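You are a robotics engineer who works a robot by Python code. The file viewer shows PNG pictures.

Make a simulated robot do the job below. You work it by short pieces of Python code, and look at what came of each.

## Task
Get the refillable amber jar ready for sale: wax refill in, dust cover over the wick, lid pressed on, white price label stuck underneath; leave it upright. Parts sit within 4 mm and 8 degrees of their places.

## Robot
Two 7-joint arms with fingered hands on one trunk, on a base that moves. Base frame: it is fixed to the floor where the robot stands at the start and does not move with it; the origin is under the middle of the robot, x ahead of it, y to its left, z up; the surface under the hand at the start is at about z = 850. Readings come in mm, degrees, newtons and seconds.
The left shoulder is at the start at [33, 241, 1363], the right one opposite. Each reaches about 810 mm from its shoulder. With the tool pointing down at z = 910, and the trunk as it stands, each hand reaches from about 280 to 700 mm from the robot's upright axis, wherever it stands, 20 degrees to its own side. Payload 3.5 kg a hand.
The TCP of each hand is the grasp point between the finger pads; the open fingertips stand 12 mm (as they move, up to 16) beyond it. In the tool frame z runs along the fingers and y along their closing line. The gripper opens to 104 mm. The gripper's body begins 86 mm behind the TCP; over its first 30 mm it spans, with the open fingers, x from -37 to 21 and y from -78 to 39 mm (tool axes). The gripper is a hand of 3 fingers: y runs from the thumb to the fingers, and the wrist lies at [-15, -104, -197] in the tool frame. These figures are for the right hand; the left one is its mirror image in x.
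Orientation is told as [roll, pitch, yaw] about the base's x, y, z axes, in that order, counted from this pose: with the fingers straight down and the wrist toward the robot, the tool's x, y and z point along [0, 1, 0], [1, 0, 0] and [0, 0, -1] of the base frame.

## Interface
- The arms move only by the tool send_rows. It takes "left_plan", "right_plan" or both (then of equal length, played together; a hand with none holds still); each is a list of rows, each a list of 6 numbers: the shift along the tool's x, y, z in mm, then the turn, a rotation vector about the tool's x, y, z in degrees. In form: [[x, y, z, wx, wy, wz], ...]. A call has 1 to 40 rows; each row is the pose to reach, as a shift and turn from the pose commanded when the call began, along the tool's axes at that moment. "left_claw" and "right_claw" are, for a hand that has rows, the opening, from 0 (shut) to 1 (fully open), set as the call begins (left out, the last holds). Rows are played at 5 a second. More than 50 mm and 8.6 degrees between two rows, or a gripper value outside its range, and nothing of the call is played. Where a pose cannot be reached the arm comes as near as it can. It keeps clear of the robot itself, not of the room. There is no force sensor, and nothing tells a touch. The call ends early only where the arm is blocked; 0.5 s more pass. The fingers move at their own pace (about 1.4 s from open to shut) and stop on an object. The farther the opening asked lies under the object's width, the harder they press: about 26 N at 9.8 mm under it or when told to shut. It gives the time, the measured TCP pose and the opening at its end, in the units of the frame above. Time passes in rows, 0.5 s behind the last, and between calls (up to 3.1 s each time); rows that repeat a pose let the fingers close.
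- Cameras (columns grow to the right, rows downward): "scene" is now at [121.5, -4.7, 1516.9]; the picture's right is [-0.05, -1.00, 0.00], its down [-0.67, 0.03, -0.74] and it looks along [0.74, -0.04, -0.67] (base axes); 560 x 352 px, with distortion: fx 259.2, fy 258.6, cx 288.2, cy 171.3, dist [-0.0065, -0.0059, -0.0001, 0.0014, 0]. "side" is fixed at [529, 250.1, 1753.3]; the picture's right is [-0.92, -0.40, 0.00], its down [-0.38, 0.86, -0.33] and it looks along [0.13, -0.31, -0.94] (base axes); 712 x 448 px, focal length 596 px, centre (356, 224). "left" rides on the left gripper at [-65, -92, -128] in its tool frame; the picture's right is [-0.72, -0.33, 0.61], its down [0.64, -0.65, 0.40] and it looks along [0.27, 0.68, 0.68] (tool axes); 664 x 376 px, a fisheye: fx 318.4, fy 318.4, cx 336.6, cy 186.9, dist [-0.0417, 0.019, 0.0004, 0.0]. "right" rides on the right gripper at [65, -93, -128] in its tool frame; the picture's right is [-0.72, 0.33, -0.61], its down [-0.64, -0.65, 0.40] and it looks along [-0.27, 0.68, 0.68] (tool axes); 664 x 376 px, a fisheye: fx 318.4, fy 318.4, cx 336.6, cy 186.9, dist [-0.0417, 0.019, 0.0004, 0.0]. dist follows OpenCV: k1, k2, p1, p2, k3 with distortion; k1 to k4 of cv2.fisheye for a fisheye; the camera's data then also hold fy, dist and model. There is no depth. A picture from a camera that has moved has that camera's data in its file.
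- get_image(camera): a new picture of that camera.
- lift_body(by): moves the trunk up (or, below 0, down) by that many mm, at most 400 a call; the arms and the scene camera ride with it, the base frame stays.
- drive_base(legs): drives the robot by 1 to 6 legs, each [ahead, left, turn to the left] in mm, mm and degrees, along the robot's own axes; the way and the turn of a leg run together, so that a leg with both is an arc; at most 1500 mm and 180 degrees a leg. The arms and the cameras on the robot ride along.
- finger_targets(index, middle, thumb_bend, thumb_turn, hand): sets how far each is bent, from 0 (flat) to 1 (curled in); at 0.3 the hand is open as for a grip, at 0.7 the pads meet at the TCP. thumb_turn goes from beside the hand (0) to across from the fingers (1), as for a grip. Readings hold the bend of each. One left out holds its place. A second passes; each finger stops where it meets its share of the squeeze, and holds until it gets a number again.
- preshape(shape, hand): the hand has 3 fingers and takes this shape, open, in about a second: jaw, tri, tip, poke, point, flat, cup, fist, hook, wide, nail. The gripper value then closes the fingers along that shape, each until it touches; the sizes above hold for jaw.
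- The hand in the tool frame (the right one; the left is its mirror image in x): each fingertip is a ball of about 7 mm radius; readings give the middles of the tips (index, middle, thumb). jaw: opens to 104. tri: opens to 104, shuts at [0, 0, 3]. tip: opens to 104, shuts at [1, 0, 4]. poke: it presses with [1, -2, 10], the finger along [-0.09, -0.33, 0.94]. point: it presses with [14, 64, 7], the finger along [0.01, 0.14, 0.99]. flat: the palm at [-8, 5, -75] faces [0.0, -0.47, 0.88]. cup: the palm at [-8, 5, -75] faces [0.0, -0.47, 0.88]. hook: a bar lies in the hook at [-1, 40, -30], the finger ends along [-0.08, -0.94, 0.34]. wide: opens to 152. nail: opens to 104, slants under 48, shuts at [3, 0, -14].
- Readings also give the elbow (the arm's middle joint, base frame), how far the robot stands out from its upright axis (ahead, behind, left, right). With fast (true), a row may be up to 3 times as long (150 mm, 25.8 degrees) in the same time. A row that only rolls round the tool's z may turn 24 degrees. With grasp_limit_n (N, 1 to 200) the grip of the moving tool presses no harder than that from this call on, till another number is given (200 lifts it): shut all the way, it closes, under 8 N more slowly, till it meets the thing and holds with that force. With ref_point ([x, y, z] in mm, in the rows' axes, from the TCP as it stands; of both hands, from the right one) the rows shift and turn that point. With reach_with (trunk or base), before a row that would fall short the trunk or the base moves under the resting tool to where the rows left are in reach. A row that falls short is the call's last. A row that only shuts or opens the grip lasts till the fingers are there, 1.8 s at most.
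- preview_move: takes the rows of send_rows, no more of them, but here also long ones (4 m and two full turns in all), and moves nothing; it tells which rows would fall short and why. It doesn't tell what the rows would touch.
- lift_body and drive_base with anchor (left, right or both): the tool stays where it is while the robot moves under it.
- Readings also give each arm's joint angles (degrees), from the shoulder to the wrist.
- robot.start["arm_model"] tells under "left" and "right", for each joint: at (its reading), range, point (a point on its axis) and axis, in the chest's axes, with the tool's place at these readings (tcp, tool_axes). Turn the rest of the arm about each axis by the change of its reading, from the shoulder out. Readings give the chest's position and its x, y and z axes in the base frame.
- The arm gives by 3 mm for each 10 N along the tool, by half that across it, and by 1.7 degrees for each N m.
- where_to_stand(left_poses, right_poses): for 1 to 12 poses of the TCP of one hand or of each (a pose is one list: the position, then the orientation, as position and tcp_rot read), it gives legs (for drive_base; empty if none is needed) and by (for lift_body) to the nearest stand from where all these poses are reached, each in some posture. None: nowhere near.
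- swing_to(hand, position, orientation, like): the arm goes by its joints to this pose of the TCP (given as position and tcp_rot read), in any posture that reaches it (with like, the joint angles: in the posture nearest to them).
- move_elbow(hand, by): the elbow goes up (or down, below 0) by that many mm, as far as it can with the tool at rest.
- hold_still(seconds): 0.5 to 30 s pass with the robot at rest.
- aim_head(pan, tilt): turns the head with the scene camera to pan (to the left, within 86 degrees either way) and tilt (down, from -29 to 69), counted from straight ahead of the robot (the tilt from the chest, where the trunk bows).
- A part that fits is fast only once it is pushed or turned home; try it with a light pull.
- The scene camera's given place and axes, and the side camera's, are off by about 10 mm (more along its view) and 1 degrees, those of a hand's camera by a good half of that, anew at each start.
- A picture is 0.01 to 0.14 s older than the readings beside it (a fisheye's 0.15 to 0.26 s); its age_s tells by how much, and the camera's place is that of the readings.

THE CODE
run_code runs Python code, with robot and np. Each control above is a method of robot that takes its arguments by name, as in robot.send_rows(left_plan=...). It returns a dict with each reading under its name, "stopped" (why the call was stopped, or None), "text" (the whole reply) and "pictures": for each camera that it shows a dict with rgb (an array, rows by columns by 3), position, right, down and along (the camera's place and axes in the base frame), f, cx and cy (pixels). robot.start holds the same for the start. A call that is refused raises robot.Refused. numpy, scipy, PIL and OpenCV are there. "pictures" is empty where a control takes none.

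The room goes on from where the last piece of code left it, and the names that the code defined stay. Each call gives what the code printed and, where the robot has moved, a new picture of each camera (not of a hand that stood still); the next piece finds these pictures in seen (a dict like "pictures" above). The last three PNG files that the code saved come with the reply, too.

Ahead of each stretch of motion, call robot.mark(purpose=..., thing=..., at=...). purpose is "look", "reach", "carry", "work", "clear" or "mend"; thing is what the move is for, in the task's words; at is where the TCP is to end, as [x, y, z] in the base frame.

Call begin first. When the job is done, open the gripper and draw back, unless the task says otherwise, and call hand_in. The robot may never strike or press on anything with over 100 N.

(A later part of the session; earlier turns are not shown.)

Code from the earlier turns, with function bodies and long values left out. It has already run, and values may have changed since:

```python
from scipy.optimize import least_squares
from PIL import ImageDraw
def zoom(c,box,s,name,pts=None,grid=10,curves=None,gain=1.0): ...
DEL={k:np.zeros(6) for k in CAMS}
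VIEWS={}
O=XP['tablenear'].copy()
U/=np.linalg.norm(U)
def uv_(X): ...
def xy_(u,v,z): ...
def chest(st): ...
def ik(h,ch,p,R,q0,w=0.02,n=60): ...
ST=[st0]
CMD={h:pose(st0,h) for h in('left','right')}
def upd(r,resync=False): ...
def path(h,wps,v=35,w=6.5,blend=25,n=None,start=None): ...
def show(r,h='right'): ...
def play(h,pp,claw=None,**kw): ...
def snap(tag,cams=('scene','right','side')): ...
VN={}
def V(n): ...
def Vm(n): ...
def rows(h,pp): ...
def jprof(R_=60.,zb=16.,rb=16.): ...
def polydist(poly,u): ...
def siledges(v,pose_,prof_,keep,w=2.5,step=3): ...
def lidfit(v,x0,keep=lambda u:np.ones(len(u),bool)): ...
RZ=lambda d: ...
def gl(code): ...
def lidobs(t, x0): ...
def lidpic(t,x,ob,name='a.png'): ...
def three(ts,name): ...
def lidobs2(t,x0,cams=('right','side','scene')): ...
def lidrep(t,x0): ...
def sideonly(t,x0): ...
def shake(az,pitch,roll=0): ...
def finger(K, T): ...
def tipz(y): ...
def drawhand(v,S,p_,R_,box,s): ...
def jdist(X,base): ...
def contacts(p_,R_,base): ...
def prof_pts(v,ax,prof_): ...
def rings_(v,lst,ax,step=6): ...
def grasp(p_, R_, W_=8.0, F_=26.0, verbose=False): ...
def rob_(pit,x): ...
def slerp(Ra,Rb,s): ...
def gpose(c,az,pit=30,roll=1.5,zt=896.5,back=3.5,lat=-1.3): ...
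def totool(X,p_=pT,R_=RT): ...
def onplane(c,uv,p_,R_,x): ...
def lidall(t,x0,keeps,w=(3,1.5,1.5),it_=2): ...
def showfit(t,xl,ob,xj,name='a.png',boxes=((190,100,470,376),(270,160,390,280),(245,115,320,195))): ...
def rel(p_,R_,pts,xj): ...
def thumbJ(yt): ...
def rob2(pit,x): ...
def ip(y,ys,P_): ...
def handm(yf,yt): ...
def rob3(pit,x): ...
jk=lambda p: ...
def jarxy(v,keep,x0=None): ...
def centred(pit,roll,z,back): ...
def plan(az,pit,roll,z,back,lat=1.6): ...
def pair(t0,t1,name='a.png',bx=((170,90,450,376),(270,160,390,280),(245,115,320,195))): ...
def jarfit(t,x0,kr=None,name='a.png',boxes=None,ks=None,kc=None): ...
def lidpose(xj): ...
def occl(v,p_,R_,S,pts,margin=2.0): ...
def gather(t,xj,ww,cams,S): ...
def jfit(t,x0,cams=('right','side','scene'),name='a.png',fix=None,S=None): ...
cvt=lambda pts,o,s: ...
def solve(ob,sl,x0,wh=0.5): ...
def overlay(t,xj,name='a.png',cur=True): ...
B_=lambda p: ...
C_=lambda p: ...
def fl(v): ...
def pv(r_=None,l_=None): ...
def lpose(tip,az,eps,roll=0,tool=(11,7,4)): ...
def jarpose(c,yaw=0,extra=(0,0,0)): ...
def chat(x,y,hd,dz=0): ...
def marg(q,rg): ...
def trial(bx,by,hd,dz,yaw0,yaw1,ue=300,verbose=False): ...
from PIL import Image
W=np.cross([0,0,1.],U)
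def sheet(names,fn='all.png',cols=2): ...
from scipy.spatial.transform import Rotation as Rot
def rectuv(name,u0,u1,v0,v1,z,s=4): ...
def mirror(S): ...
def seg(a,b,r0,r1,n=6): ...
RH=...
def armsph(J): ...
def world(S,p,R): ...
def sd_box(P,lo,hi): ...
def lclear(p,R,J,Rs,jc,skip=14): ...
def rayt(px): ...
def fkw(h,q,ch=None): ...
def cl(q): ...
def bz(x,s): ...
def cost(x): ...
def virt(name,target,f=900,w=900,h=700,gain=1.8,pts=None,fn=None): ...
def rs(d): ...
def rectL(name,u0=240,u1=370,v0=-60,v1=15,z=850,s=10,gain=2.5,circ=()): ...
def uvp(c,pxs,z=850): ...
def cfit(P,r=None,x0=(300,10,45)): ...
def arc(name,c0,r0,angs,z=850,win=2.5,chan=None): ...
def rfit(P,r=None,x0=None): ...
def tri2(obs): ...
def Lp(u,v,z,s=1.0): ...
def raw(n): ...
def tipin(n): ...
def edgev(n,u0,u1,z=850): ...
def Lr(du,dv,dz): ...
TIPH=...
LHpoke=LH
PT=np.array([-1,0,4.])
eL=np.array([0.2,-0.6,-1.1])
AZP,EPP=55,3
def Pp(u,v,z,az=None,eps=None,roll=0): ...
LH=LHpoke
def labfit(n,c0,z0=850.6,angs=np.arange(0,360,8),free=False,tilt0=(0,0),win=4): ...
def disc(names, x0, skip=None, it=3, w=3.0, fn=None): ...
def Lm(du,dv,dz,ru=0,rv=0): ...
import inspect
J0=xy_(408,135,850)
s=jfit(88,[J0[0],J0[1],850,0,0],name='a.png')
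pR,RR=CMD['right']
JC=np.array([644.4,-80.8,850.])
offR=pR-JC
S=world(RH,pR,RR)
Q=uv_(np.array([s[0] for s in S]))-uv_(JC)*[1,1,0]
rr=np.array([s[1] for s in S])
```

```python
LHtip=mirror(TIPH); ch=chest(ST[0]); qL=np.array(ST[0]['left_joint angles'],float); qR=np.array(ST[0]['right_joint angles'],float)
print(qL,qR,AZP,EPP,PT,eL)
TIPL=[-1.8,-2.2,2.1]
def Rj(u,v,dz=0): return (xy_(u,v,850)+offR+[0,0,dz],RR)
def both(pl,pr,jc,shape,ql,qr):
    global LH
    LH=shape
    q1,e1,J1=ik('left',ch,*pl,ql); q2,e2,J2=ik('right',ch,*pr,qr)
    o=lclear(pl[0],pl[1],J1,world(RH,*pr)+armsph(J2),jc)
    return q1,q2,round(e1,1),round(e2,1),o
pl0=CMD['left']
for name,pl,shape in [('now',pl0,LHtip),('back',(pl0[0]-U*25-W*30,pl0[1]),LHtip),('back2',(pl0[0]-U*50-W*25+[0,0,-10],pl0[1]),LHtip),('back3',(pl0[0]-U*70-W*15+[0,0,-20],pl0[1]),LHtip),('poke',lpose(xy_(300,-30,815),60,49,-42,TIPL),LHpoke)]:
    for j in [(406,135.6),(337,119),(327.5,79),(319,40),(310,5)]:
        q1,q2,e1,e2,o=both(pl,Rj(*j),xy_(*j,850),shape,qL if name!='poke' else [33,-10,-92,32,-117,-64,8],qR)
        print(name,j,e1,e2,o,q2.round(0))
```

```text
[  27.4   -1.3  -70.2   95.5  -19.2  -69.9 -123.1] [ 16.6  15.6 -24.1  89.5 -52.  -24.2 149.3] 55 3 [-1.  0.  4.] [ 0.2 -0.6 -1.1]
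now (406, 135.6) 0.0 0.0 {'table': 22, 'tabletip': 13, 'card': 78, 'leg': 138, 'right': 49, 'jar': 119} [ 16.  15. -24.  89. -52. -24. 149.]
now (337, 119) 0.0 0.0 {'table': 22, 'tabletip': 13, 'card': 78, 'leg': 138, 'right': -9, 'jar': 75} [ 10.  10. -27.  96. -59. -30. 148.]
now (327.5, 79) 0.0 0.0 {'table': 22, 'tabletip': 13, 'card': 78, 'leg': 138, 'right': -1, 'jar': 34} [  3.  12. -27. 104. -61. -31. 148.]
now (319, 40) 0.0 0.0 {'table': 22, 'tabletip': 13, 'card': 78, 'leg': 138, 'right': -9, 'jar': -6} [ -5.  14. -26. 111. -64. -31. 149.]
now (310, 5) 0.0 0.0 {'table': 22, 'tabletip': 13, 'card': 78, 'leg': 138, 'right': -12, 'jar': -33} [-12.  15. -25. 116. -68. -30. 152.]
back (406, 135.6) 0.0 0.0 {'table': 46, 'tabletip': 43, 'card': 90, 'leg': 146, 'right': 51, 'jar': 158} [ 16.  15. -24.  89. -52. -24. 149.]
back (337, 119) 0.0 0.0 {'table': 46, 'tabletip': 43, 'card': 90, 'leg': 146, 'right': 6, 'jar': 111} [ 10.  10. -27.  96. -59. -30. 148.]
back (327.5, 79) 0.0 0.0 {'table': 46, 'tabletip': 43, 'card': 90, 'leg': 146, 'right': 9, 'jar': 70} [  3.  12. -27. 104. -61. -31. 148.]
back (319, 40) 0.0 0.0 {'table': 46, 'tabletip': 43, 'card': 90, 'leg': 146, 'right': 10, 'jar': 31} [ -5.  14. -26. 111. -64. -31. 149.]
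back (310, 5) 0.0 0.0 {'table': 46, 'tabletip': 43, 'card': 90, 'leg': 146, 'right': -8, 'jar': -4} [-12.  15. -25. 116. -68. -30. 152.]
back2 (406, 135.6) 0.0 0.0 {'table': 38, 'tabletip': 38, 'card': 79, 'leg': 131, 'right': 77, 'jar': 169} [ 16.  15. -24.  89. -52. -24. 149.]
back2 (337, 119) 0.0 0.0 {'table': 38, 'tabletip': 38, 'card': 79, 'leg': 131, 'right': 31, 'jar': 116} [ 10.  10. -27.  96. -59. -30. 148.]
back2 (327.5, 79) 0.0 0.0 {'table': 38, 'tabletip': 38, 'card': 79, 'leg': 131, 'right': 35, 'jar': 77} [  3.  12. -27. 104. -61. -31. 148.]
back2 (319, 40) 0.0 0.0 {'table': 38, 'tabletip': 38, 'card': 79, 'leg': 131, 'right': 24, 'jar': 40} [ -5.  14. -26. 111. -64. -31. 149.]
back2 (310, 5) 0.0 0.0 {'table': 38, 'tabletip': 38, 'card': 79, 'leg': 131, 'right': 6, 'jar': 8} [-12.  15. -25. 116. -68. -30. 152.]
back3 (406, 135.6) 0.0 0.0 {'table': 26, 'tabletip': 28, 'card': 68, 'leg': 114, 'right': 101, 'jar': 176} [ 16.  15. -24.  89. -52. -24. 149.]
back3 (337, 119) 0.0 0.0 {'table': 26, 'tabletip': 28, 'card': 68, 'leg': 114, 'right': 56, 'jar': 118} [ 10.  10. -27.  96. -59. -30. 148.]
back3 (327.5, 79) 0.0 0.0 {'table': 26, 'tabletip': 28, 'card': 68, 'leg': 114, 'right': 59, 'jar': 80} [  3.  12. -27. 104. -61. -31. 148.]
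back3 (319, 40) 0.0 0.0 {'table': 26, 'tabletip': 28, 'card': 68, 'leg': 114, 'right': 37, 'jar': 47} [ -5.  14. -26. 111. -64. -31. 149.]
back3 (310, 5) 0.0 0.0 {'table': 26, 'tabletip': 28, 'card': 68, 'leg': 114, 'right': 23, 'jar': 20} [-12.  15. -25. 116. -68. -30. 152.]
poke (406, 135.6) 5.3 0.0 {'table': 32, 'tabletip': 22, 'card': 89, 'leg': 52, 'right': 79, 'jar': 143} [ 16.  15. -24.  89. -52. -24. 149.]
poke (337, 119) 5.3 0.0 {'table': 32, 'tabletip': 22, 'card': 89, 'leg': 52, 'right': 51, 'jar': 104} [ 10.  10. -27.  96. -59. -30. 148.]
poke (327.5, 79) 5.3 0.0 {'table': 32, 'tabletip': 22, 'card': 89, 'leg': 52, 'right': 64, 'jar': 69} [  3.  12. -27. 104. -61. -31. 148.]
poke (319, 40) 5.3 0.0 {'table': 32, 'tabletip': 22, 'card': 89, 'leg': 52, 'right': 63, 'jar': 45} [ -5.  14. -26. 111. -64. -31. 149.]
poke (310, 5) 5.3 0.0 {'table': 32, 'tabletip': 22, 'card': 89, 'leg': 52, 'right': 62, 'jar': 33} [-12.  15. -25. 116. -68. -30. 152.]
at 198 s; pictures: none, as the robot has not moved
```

```python
tgt=Rj(336.5,120,-0.6); tl=(pl0[0]-U*58-W*28+[0,0,-12],pl0[1])
ppr=path('right',[tgt],v=14); n=len(ppr)
ppl=path('left',[tl],n=n-2); ppl=ppl+[ppl[-1]]*2
q1,q2=qL,qR
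for a,b in zip(ppl,ppr):
    q1,q2,e1,e2,o=both(a,b,b[0]-offR,LHtip,q1,q2); print(e1,e2,o)
robot.mark(purpose='mend',thing='white price label',at=[float(x) for x in tgt[0]])
r=robot.send_rows(left_plan=rows('left',ppl),right_plan=rows('right',ppr)); CMD['left']=ppl[-1]; CMD['right']=ppr[-1]; upd(r); show(r,'right'); show(r,'left')
snap('89',('scene','right','side','left'))
s=jfit(89,[*xy_(337,120,850),0,0],name='a.png'); print(uv_(np.array(s[:3])))
for n_ in ['left89','scene89']: disc([n_],[318,39,851,0,0],fn='b.png' if n_=='left89' else None)
```

```text
0.0 0.0 {'table': 23, 'tabletip': 16, 'card': 76, 'leg': 137, 'right': 49, 'jar': 121}
0.0 0.0 {'table': 25, 'tabletip': 20, 'card': 74, 'leg': 134, 'right': 50, 'jar': 124}
0.0 0.0 {'table': 29, 'tabletip': 27, 'card': 73, 'leg': 131, 'right': 50, 'jar': 129}
0.0 0.0 {'table': 34, 'tabletip': 34, 'card': 76, 'leg': 130, 'right': 50, 'jar': 135}
0.0 0.0 {'table': 38, 'tabletip': 39, 'card': 79, 'leg': 130, 'right': 48, 'jar': 135}
0.1 0.0 {'table': 40, 'tabletip': 41, 'card': 81, 'leg': 131, 'right': 44, 'jar': 132}
0.1 0.0 {'table': 40, 'tabletip': 41, 'card': 81, 'leg': 131, 'right': 39, 'jar': 126}
0.1 0.0 {'table': 40, 'tabletip': 41, 'card': 81, 'leg': 131, 'right': 36, 'jar': 123}
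t 200.1 stopped None | right [ 592.5 -132.2  892.7] uv [345.84  94.34 892.7 ] rot [78.0, -5.5, 24.5] w 104.6 err [-0.97 -1.78  1.47] [ 0.    0.22 -0.14]
   q [10.1, 9.7, -27.2, 96.5, -58.7, -29.8, 147.6] elbow [ 305. -402.  914.] tips [[6.1, 53.0, 4.3], [-11.3, 51.1, 4.8], [0.8, -67.3, -1.9]] bend [0.34, 0.36, 0.19, 0.97] chest [357.5, -619.9, 1213.8]
t 200.1 stopped None | left [ 517.8 -294.1  843.9] uv [243.25 -51.49 843.9 ] rot [54.0, 85.1, -71.1] w 0.0 err [ 1.48 -0.03  0.2 ] [ 0.07 -0.1  -0.2 ]
   q [21.0, 7.2, -73.4, 106.8, -23.9, -72.1, -120.9] elbow [-160. -146.  918.] tips [[-5.6, -12.0, -3.1], [9.6, -1.3, -59.3], [4.8, 8.5, -2.1]] bend [0.76, 1.0, 0.73, 1.0] chest [357.5, -619.9, 1213.8]
89 ('right', 'side', 'scene') bottom [ 578.2 -109.2  849.2] txy [ 0.5 -0.3] tilt 0.6 toward -119 low edge 848.7 handoff [-0.3  0.8  2. ] rms 0.45
[[335.89 119.55 849.21]]
['left89'] centre [314.6  35.5 850. ] rot uv [-0.7  0.4] tilt 0.8 rises toward -123 res 0.12
['scene89'] centre [305.8  17.4 881. ] rot uv [-5.6  6.4] tilt 8.5 rises toward -139 res 0.32
at 200 s; pictures: scene, right, left, side, a.png, b.png
```

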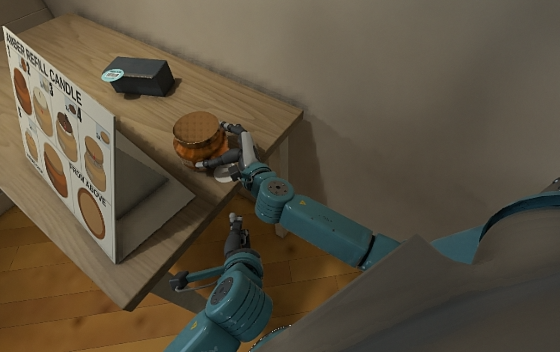

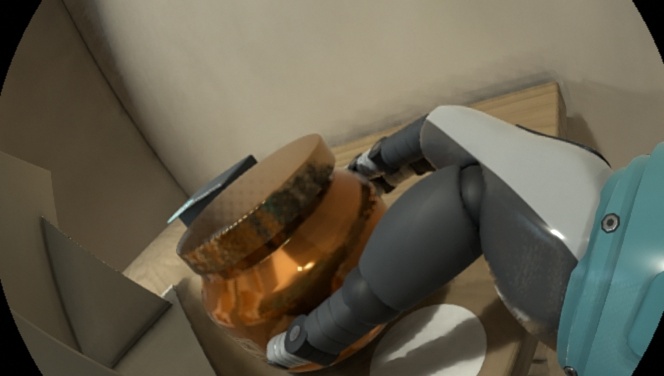

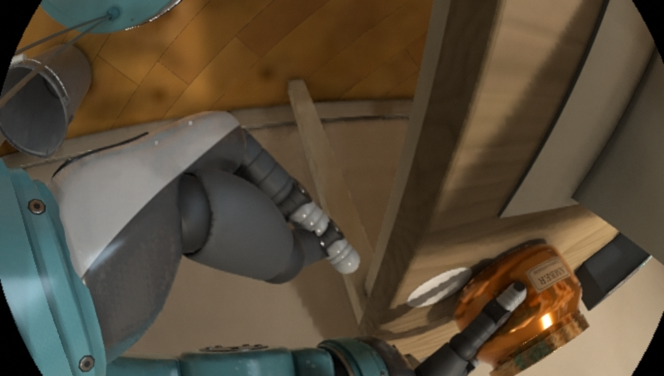

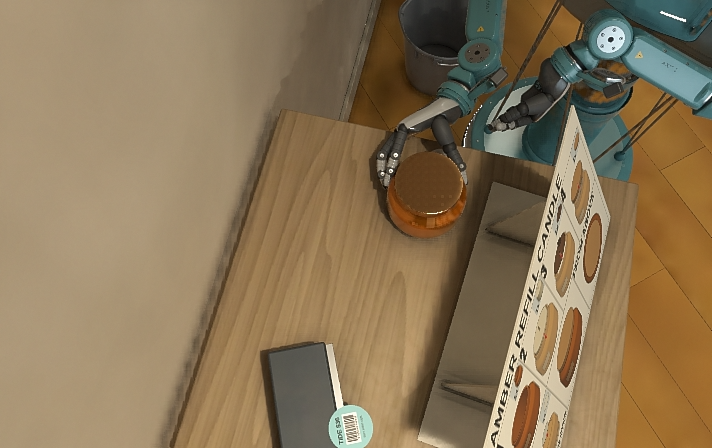

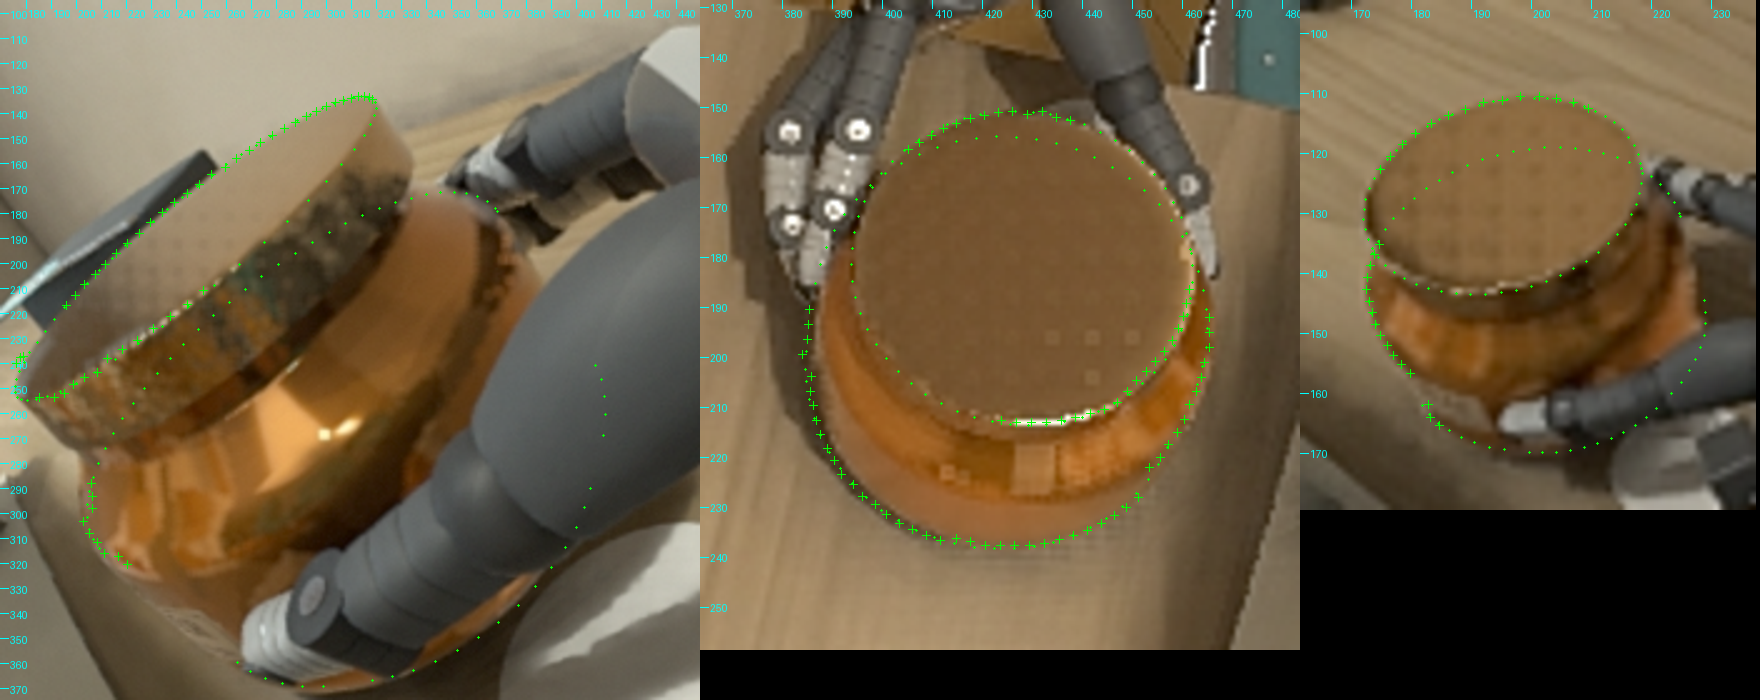

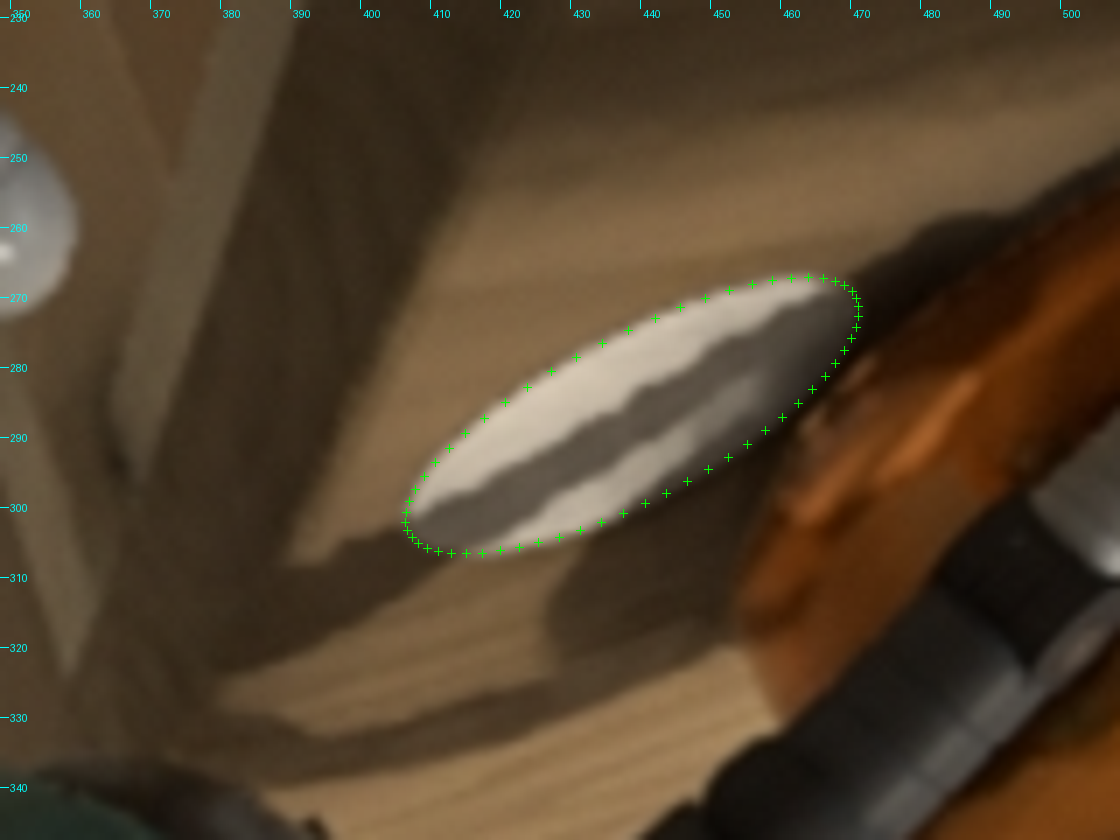

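```python
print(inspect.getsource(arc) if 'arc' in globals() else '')
d=np.array([-0.216,-0.976]); j=np.array([336.5,120])+d*24
tgt=Rj(*j,-0.9)
robot.mark(purpose='carry',thing='white price label',at=[float(x) for x in tgt[0]])
r=play('right',path('right',[tgt],v=6))
snap('90',('scene','right','side','left'))
s=jfit(90,[*xy_(*j,850),0,0],name='a.png'); print(uv_(np.array(s[:3])))
disc(['left90'],[311,17,850,0,0],fn='b.png',w=5)
```

```text
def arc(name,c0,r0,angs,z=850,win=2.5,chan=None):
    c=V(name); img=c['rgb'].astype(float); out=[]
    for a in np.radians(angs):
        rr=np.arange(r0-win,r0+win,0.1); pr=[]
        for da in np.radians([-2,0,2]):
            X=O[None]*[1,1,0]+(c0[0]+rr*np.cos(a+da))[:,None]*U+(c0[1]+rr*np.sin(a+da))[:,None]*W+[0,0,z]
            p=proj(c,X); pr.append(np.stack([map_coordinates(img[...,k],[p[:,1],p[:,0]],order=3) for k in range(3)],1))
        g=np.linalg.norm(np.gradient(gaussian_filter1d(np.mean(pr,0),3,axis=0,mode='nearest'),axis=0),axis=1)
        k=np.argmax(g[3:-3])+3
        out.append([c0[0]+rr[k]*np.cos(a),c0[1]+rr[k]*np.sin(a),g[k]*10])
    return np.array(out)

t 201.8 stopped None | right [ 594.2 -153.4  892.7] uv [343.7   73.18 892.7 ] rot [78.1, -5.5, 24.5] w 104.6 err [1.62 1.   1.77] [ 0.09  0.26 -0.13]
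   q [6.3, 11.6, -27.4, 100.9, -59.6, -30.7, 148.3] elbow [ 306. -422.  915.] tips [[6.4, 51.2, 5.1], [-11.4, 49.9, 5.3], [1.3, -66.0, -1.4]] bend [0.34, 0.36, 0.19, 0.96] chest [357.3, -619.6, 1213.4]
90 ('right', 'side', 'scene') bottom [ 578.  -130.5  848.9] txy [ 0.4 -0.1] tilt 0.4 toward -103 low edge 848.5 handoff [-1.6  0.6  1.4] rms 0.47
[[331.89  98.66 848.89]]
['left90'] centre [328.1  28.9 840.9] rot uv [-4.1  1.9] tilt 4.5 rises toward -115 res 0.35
at 202 s; pictures: scene, right, side, a.png, b.png
```

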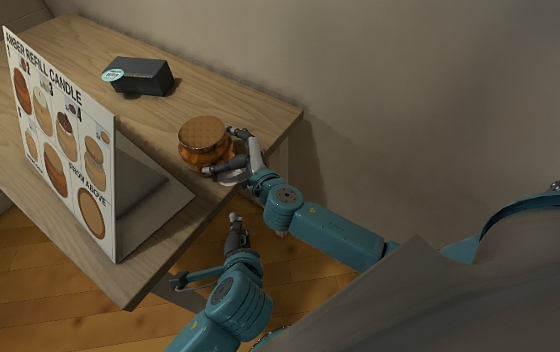

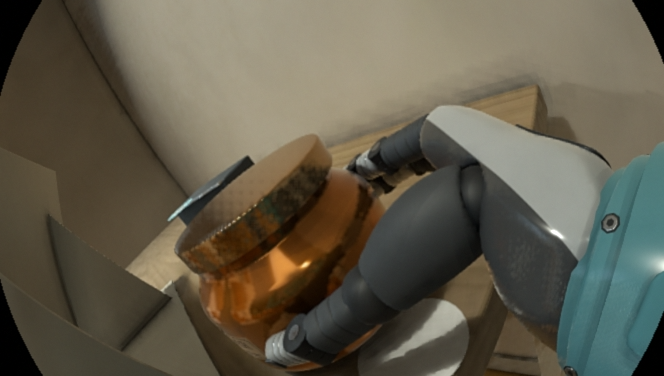

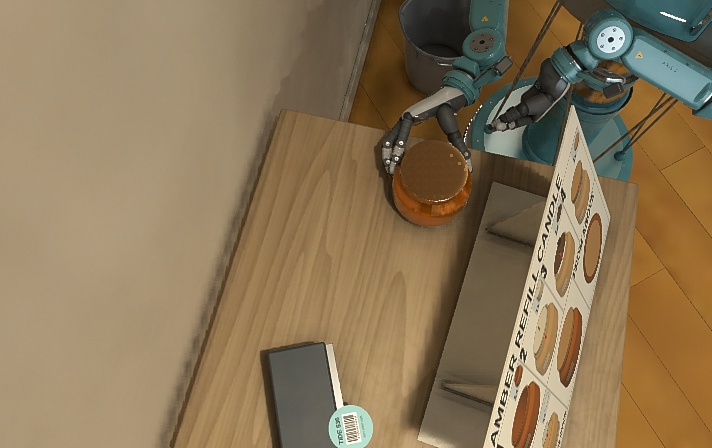

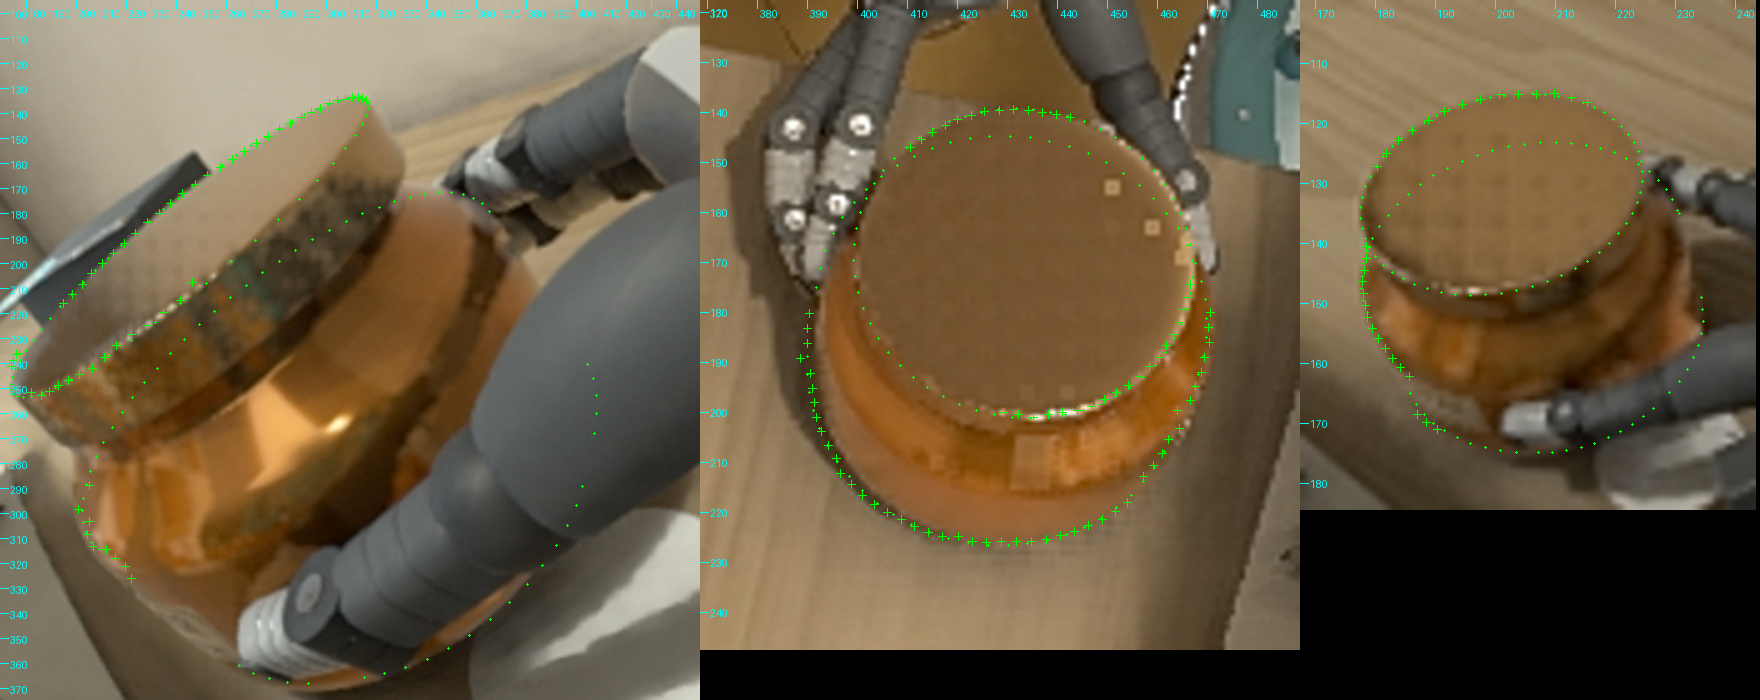

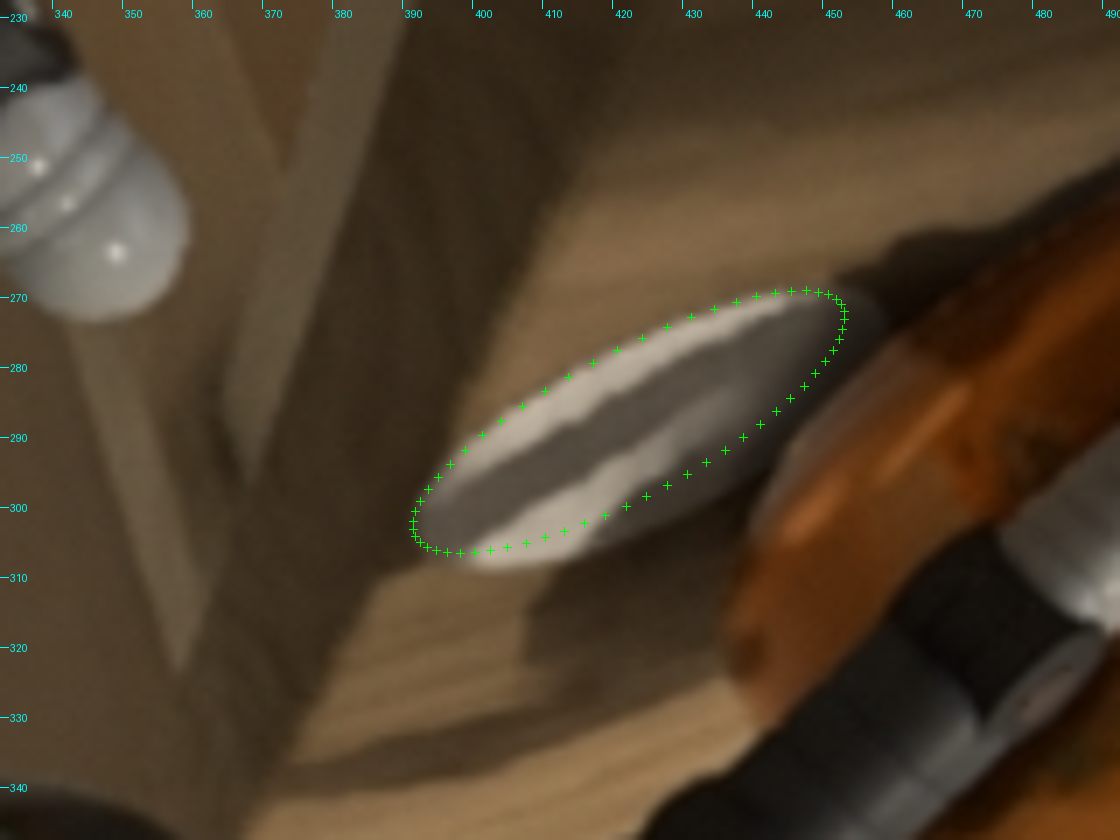

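```python
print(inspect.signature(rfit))
def lfit(name,c0,angs,z=850.4,win=3.5):
    c=np.array(c0,float)
    for w in (win,2.0):
        P=arc(name,c,29,angs,z=z,win=w)
        s=least_squares(lambda x:np.hypot(*(P[:,:2]-x).T)-28.95,c,loss='soft_l1',f_scale=0.3); c=s.x
    print(name,'label',c.round(1),'res',np.median(np.abs(s.fun)).round(2)); return c
ims=[]
for n_,c0,an in [('left89',(315,36),range(100,400,8)),('left90',(312,21),range(100,380,8)),('right89',(318,40),range(150,370,8)),('right90',(315,24),range(150,370,8))]:
    c=lfit(n_,c0,an); ims.append(rectL(n_,265,365,-25,75,850.4,6,1.5,[(c[0],c[1],29)]))
I=Image.new('RGB',(1200,1200))
for k,i in enumerate(ims): I.paste(i,((k%2)*600,(k//2)*600))
I.save('a.png')
```

```text
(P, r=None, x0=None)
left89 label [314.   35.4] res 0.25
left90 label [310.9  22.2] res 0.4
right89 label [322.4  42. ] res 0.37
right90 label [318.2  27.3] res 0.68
at 202 s; pictures: a.png
```

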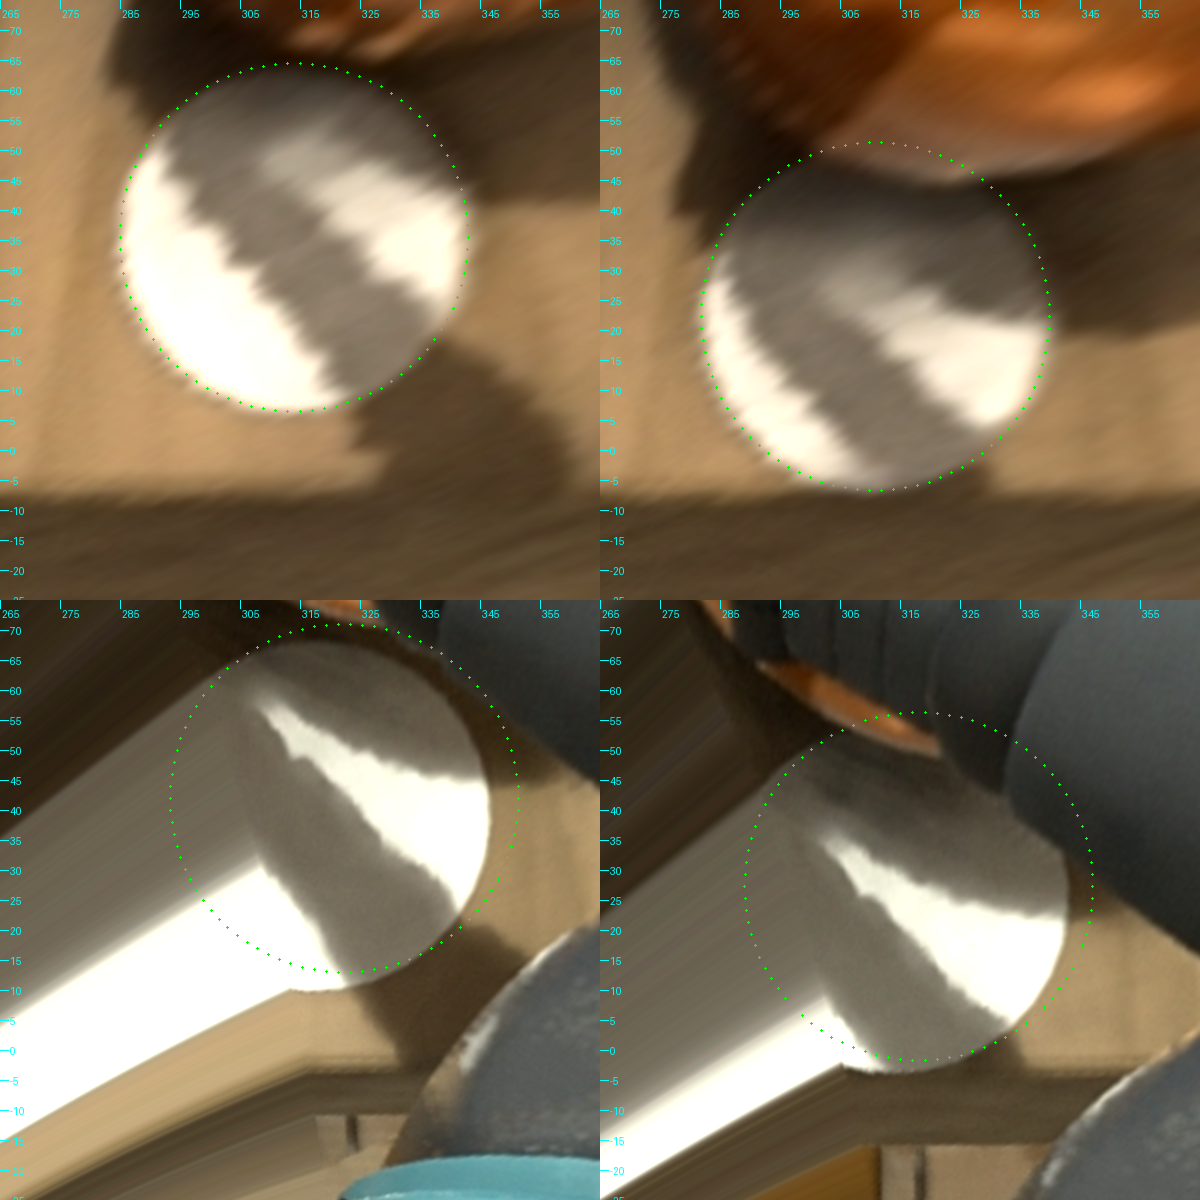

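```python
print([k for k in VIEWS if k.startswith('right')][-45:])
names=[k for k in VIEWS if k.startswith('right')][-36:]
I=Image.new('RGB',(6*290,6*200))
for k,n_ in enumerate(names):
    im=Image.fromarray(VIEWS[n_][1]['rgb']).crop((150,100,500,376)).resize((290,200)); ImageDraw.Draw(im).text((3,3),n_+' '+str(uv_(VIEWS[n_][1]['position'])[0].round(0)),fill=(0,255,0)); I.paste(im,((k%6)*290,(k//6)*200))
I.save('a.png')
```

```text
['right38', 'right39', 'right40', 'right41', 'right42', 'right43', 'right44', 'right45', 'right46', 'right47', 'right48', 'right49', 'right50', 'right51', 'right52', 'right53', 'right54', 'right55', 'right56', 'right57', 'right58', 'right59', 'right60', 'right62', 'right63', 'right64', 'right65', 'right66', 'right67', 'right69', 'right70', 'right71', 'right72', 'right73', 'right74', 'right75', 'right76', 'right77', 'right78', 'right79', 'right80', 'right81', 'right88', 'right89', 'right90']
at 202 s; pictures: a.png
```

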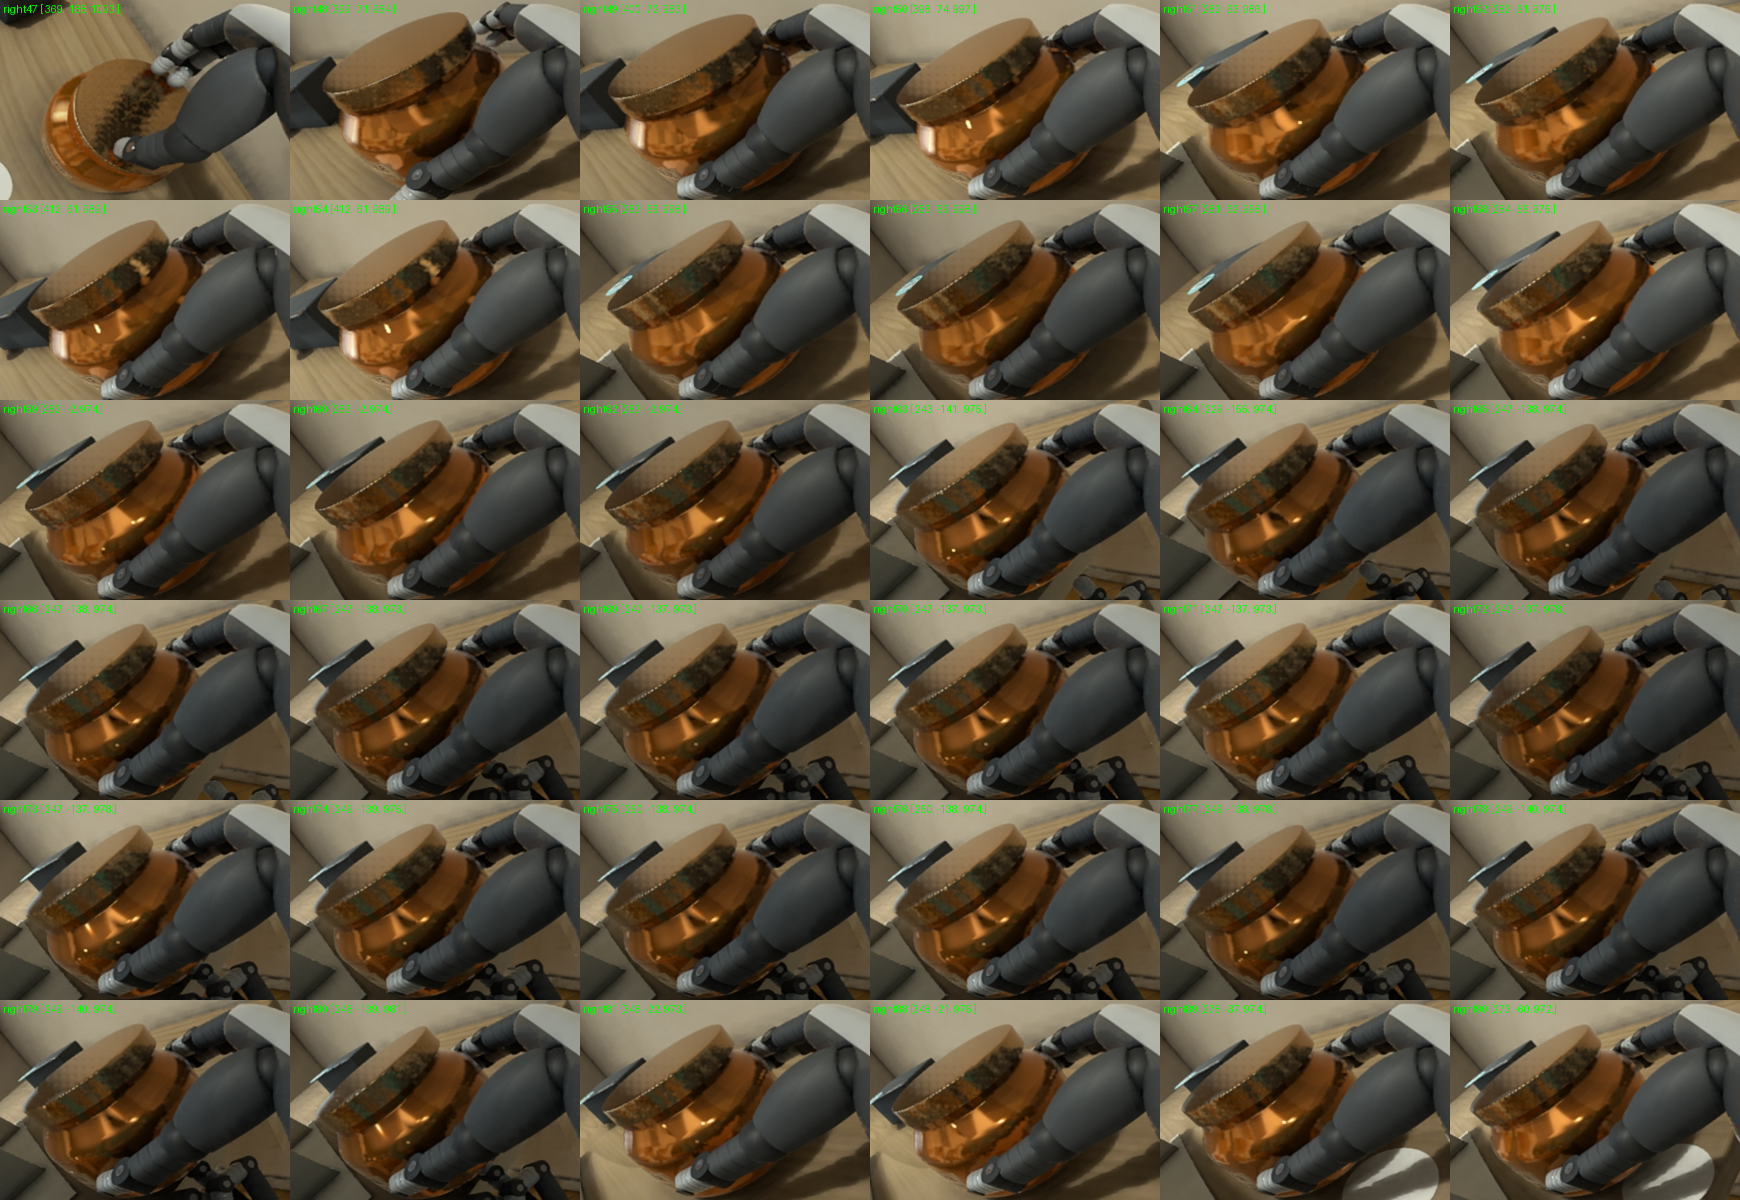

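```python
JC=np.array([577.6,-130.6,850.])
pg,Rg,hz=gpose(JC,113,pit=20,roll=-7,zt=889.5,back=9.5,lat=1.8)
print(pg,CMD['right'][0],Rot.from_matrix(Rg@CMD['right'][1].T).as_rotvec(degrees=True))
pp=[CMD['right']]+path('right',[(pg,Rg)],v=9)
robot.mark(purpose='mend',thing='amber jar',at=[float(x) for x in pg])
r=play('right',pp,claw=0.92)
snap('91',('scene','right','side','left'))
s=jfit(91,[*JC,0,0],name='a.png'); print(uv_(np.array(s[:3])))
```

```text
[ 582.97 -138.64  889.5 ] [ 592.58 -154.4   890.93] [-6.88 -4.18 -0.11]
t 205.1 stopped None | right [ 585.7 -138.5  890. ] uv [338.02  89.36 890.  ] rot [69.9, -6.6, 25.6] w 140.2 err [2.73 0.14 0.5 ] [ 0.04 -0.01  0.2 ]
   q [11.7, 12.9, -32.1, 101.7, -46.4, -40.0, 133.3] elbow [ 322. -403.  918.] tips [[6.1, 77.0, -8.9], [-11.6, 76.3, -8.3], [0.5, -78.0, -9.7]] bend [0.19, 0.2, 0.0, 1.0] chest [357.3, -620.0, 1213.4]
91 ('right', 'side', 'scene') bottom [ 578.  -131.3  849. ] txy [ 0.5 -0.1] tilt 0.5 toward -98 low edge 848.6 handoff [1.5 2.6 1.7] rms 0.49
[[331.72  97.88 849.02]]
at 205 s; pictures: scene, right, side, a.png
```

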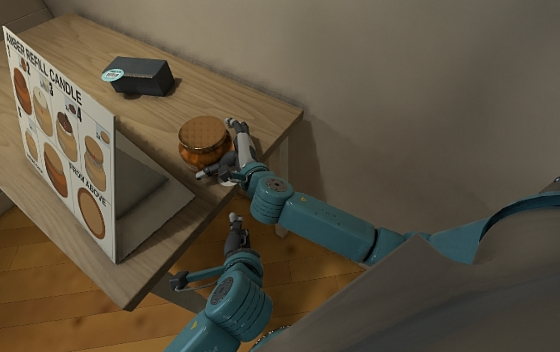

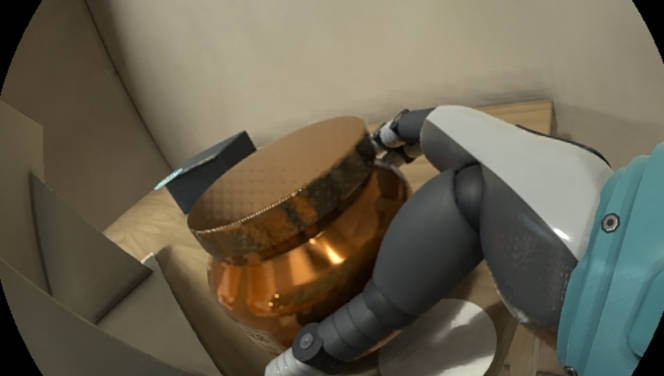

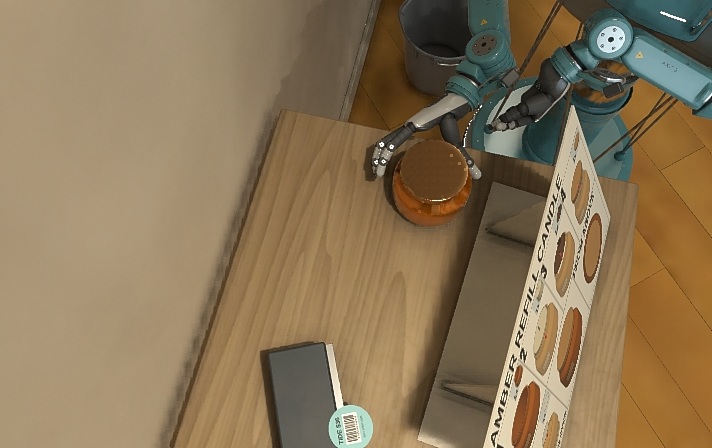

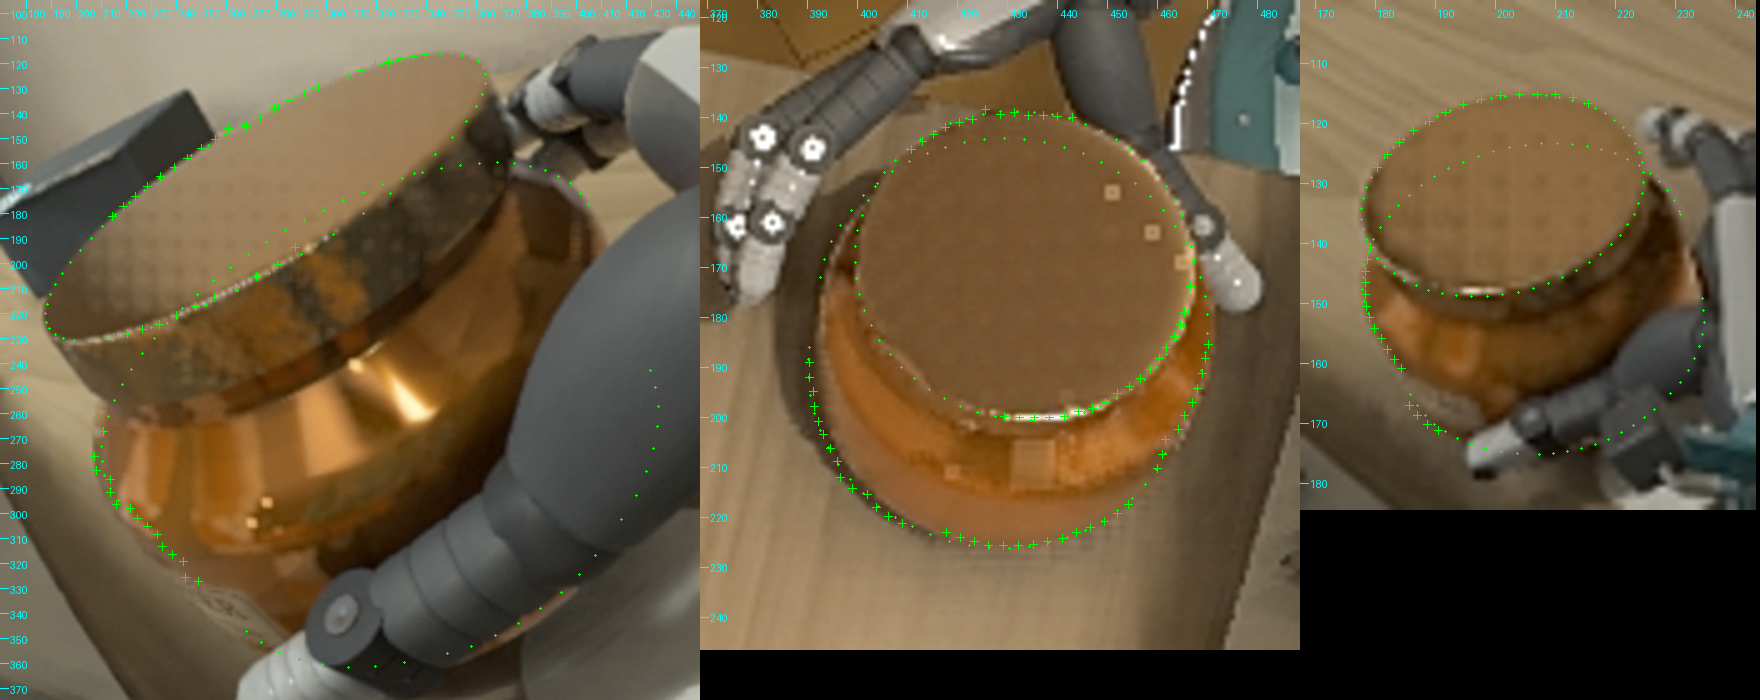

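```python
robot.mark(purpose='reach',thing='amber jar',at=[float(x) for x in pg])
r=play('right',[CMD['right']],claw=0.3)
snap('92',('scene','right','side','left'))
s=jfit(92,[*JC,0,0],name='a.png'); print(uv_(np.array(s[:3])))
c=lfit('left92',(311,22),range(100,380,8)); rectL('left92',265,365,-25,75,850.4,6,1.5,[(c[0],c[1],29)]).save('b.png')
```

```text
t 206.9 stopped None | right [ 583.9 -140.   890.7] uv [335.98  88.21 890.7 ] rot [70.2, -6.8, 25.6] w 106.6 err [ 0.93 -1.36  1.2 ] [ 0.4  -0.06  0.23]
   q [11.5, 12.9, -32.0, 101.7, -47.0, -39.7, 133.7] elbow [ 319. -401.  917.] tips [[6.3, 58.3, 3.3], [-10.9, 53.9, 3.9], [0.6, -70.9, -3.3]] bend [0.31, 0.34, 0.08, 0.96] chest [357.3, -620.2, 1213.4]
92 ('right', 'side', 'scene') bottom [ 574.8 -129.4  849. ] txy [ 0.5 -0.2] tilt 0.6 toward -113 low edge 848.5 handoff [0.6 2.2 0.9] rms 0.47
[[328.91 100.26 849.03]]
left92 label [310.8  21.4] res 0.3
at 207 s; pictures: scene, right, side, a.png, b.png
```

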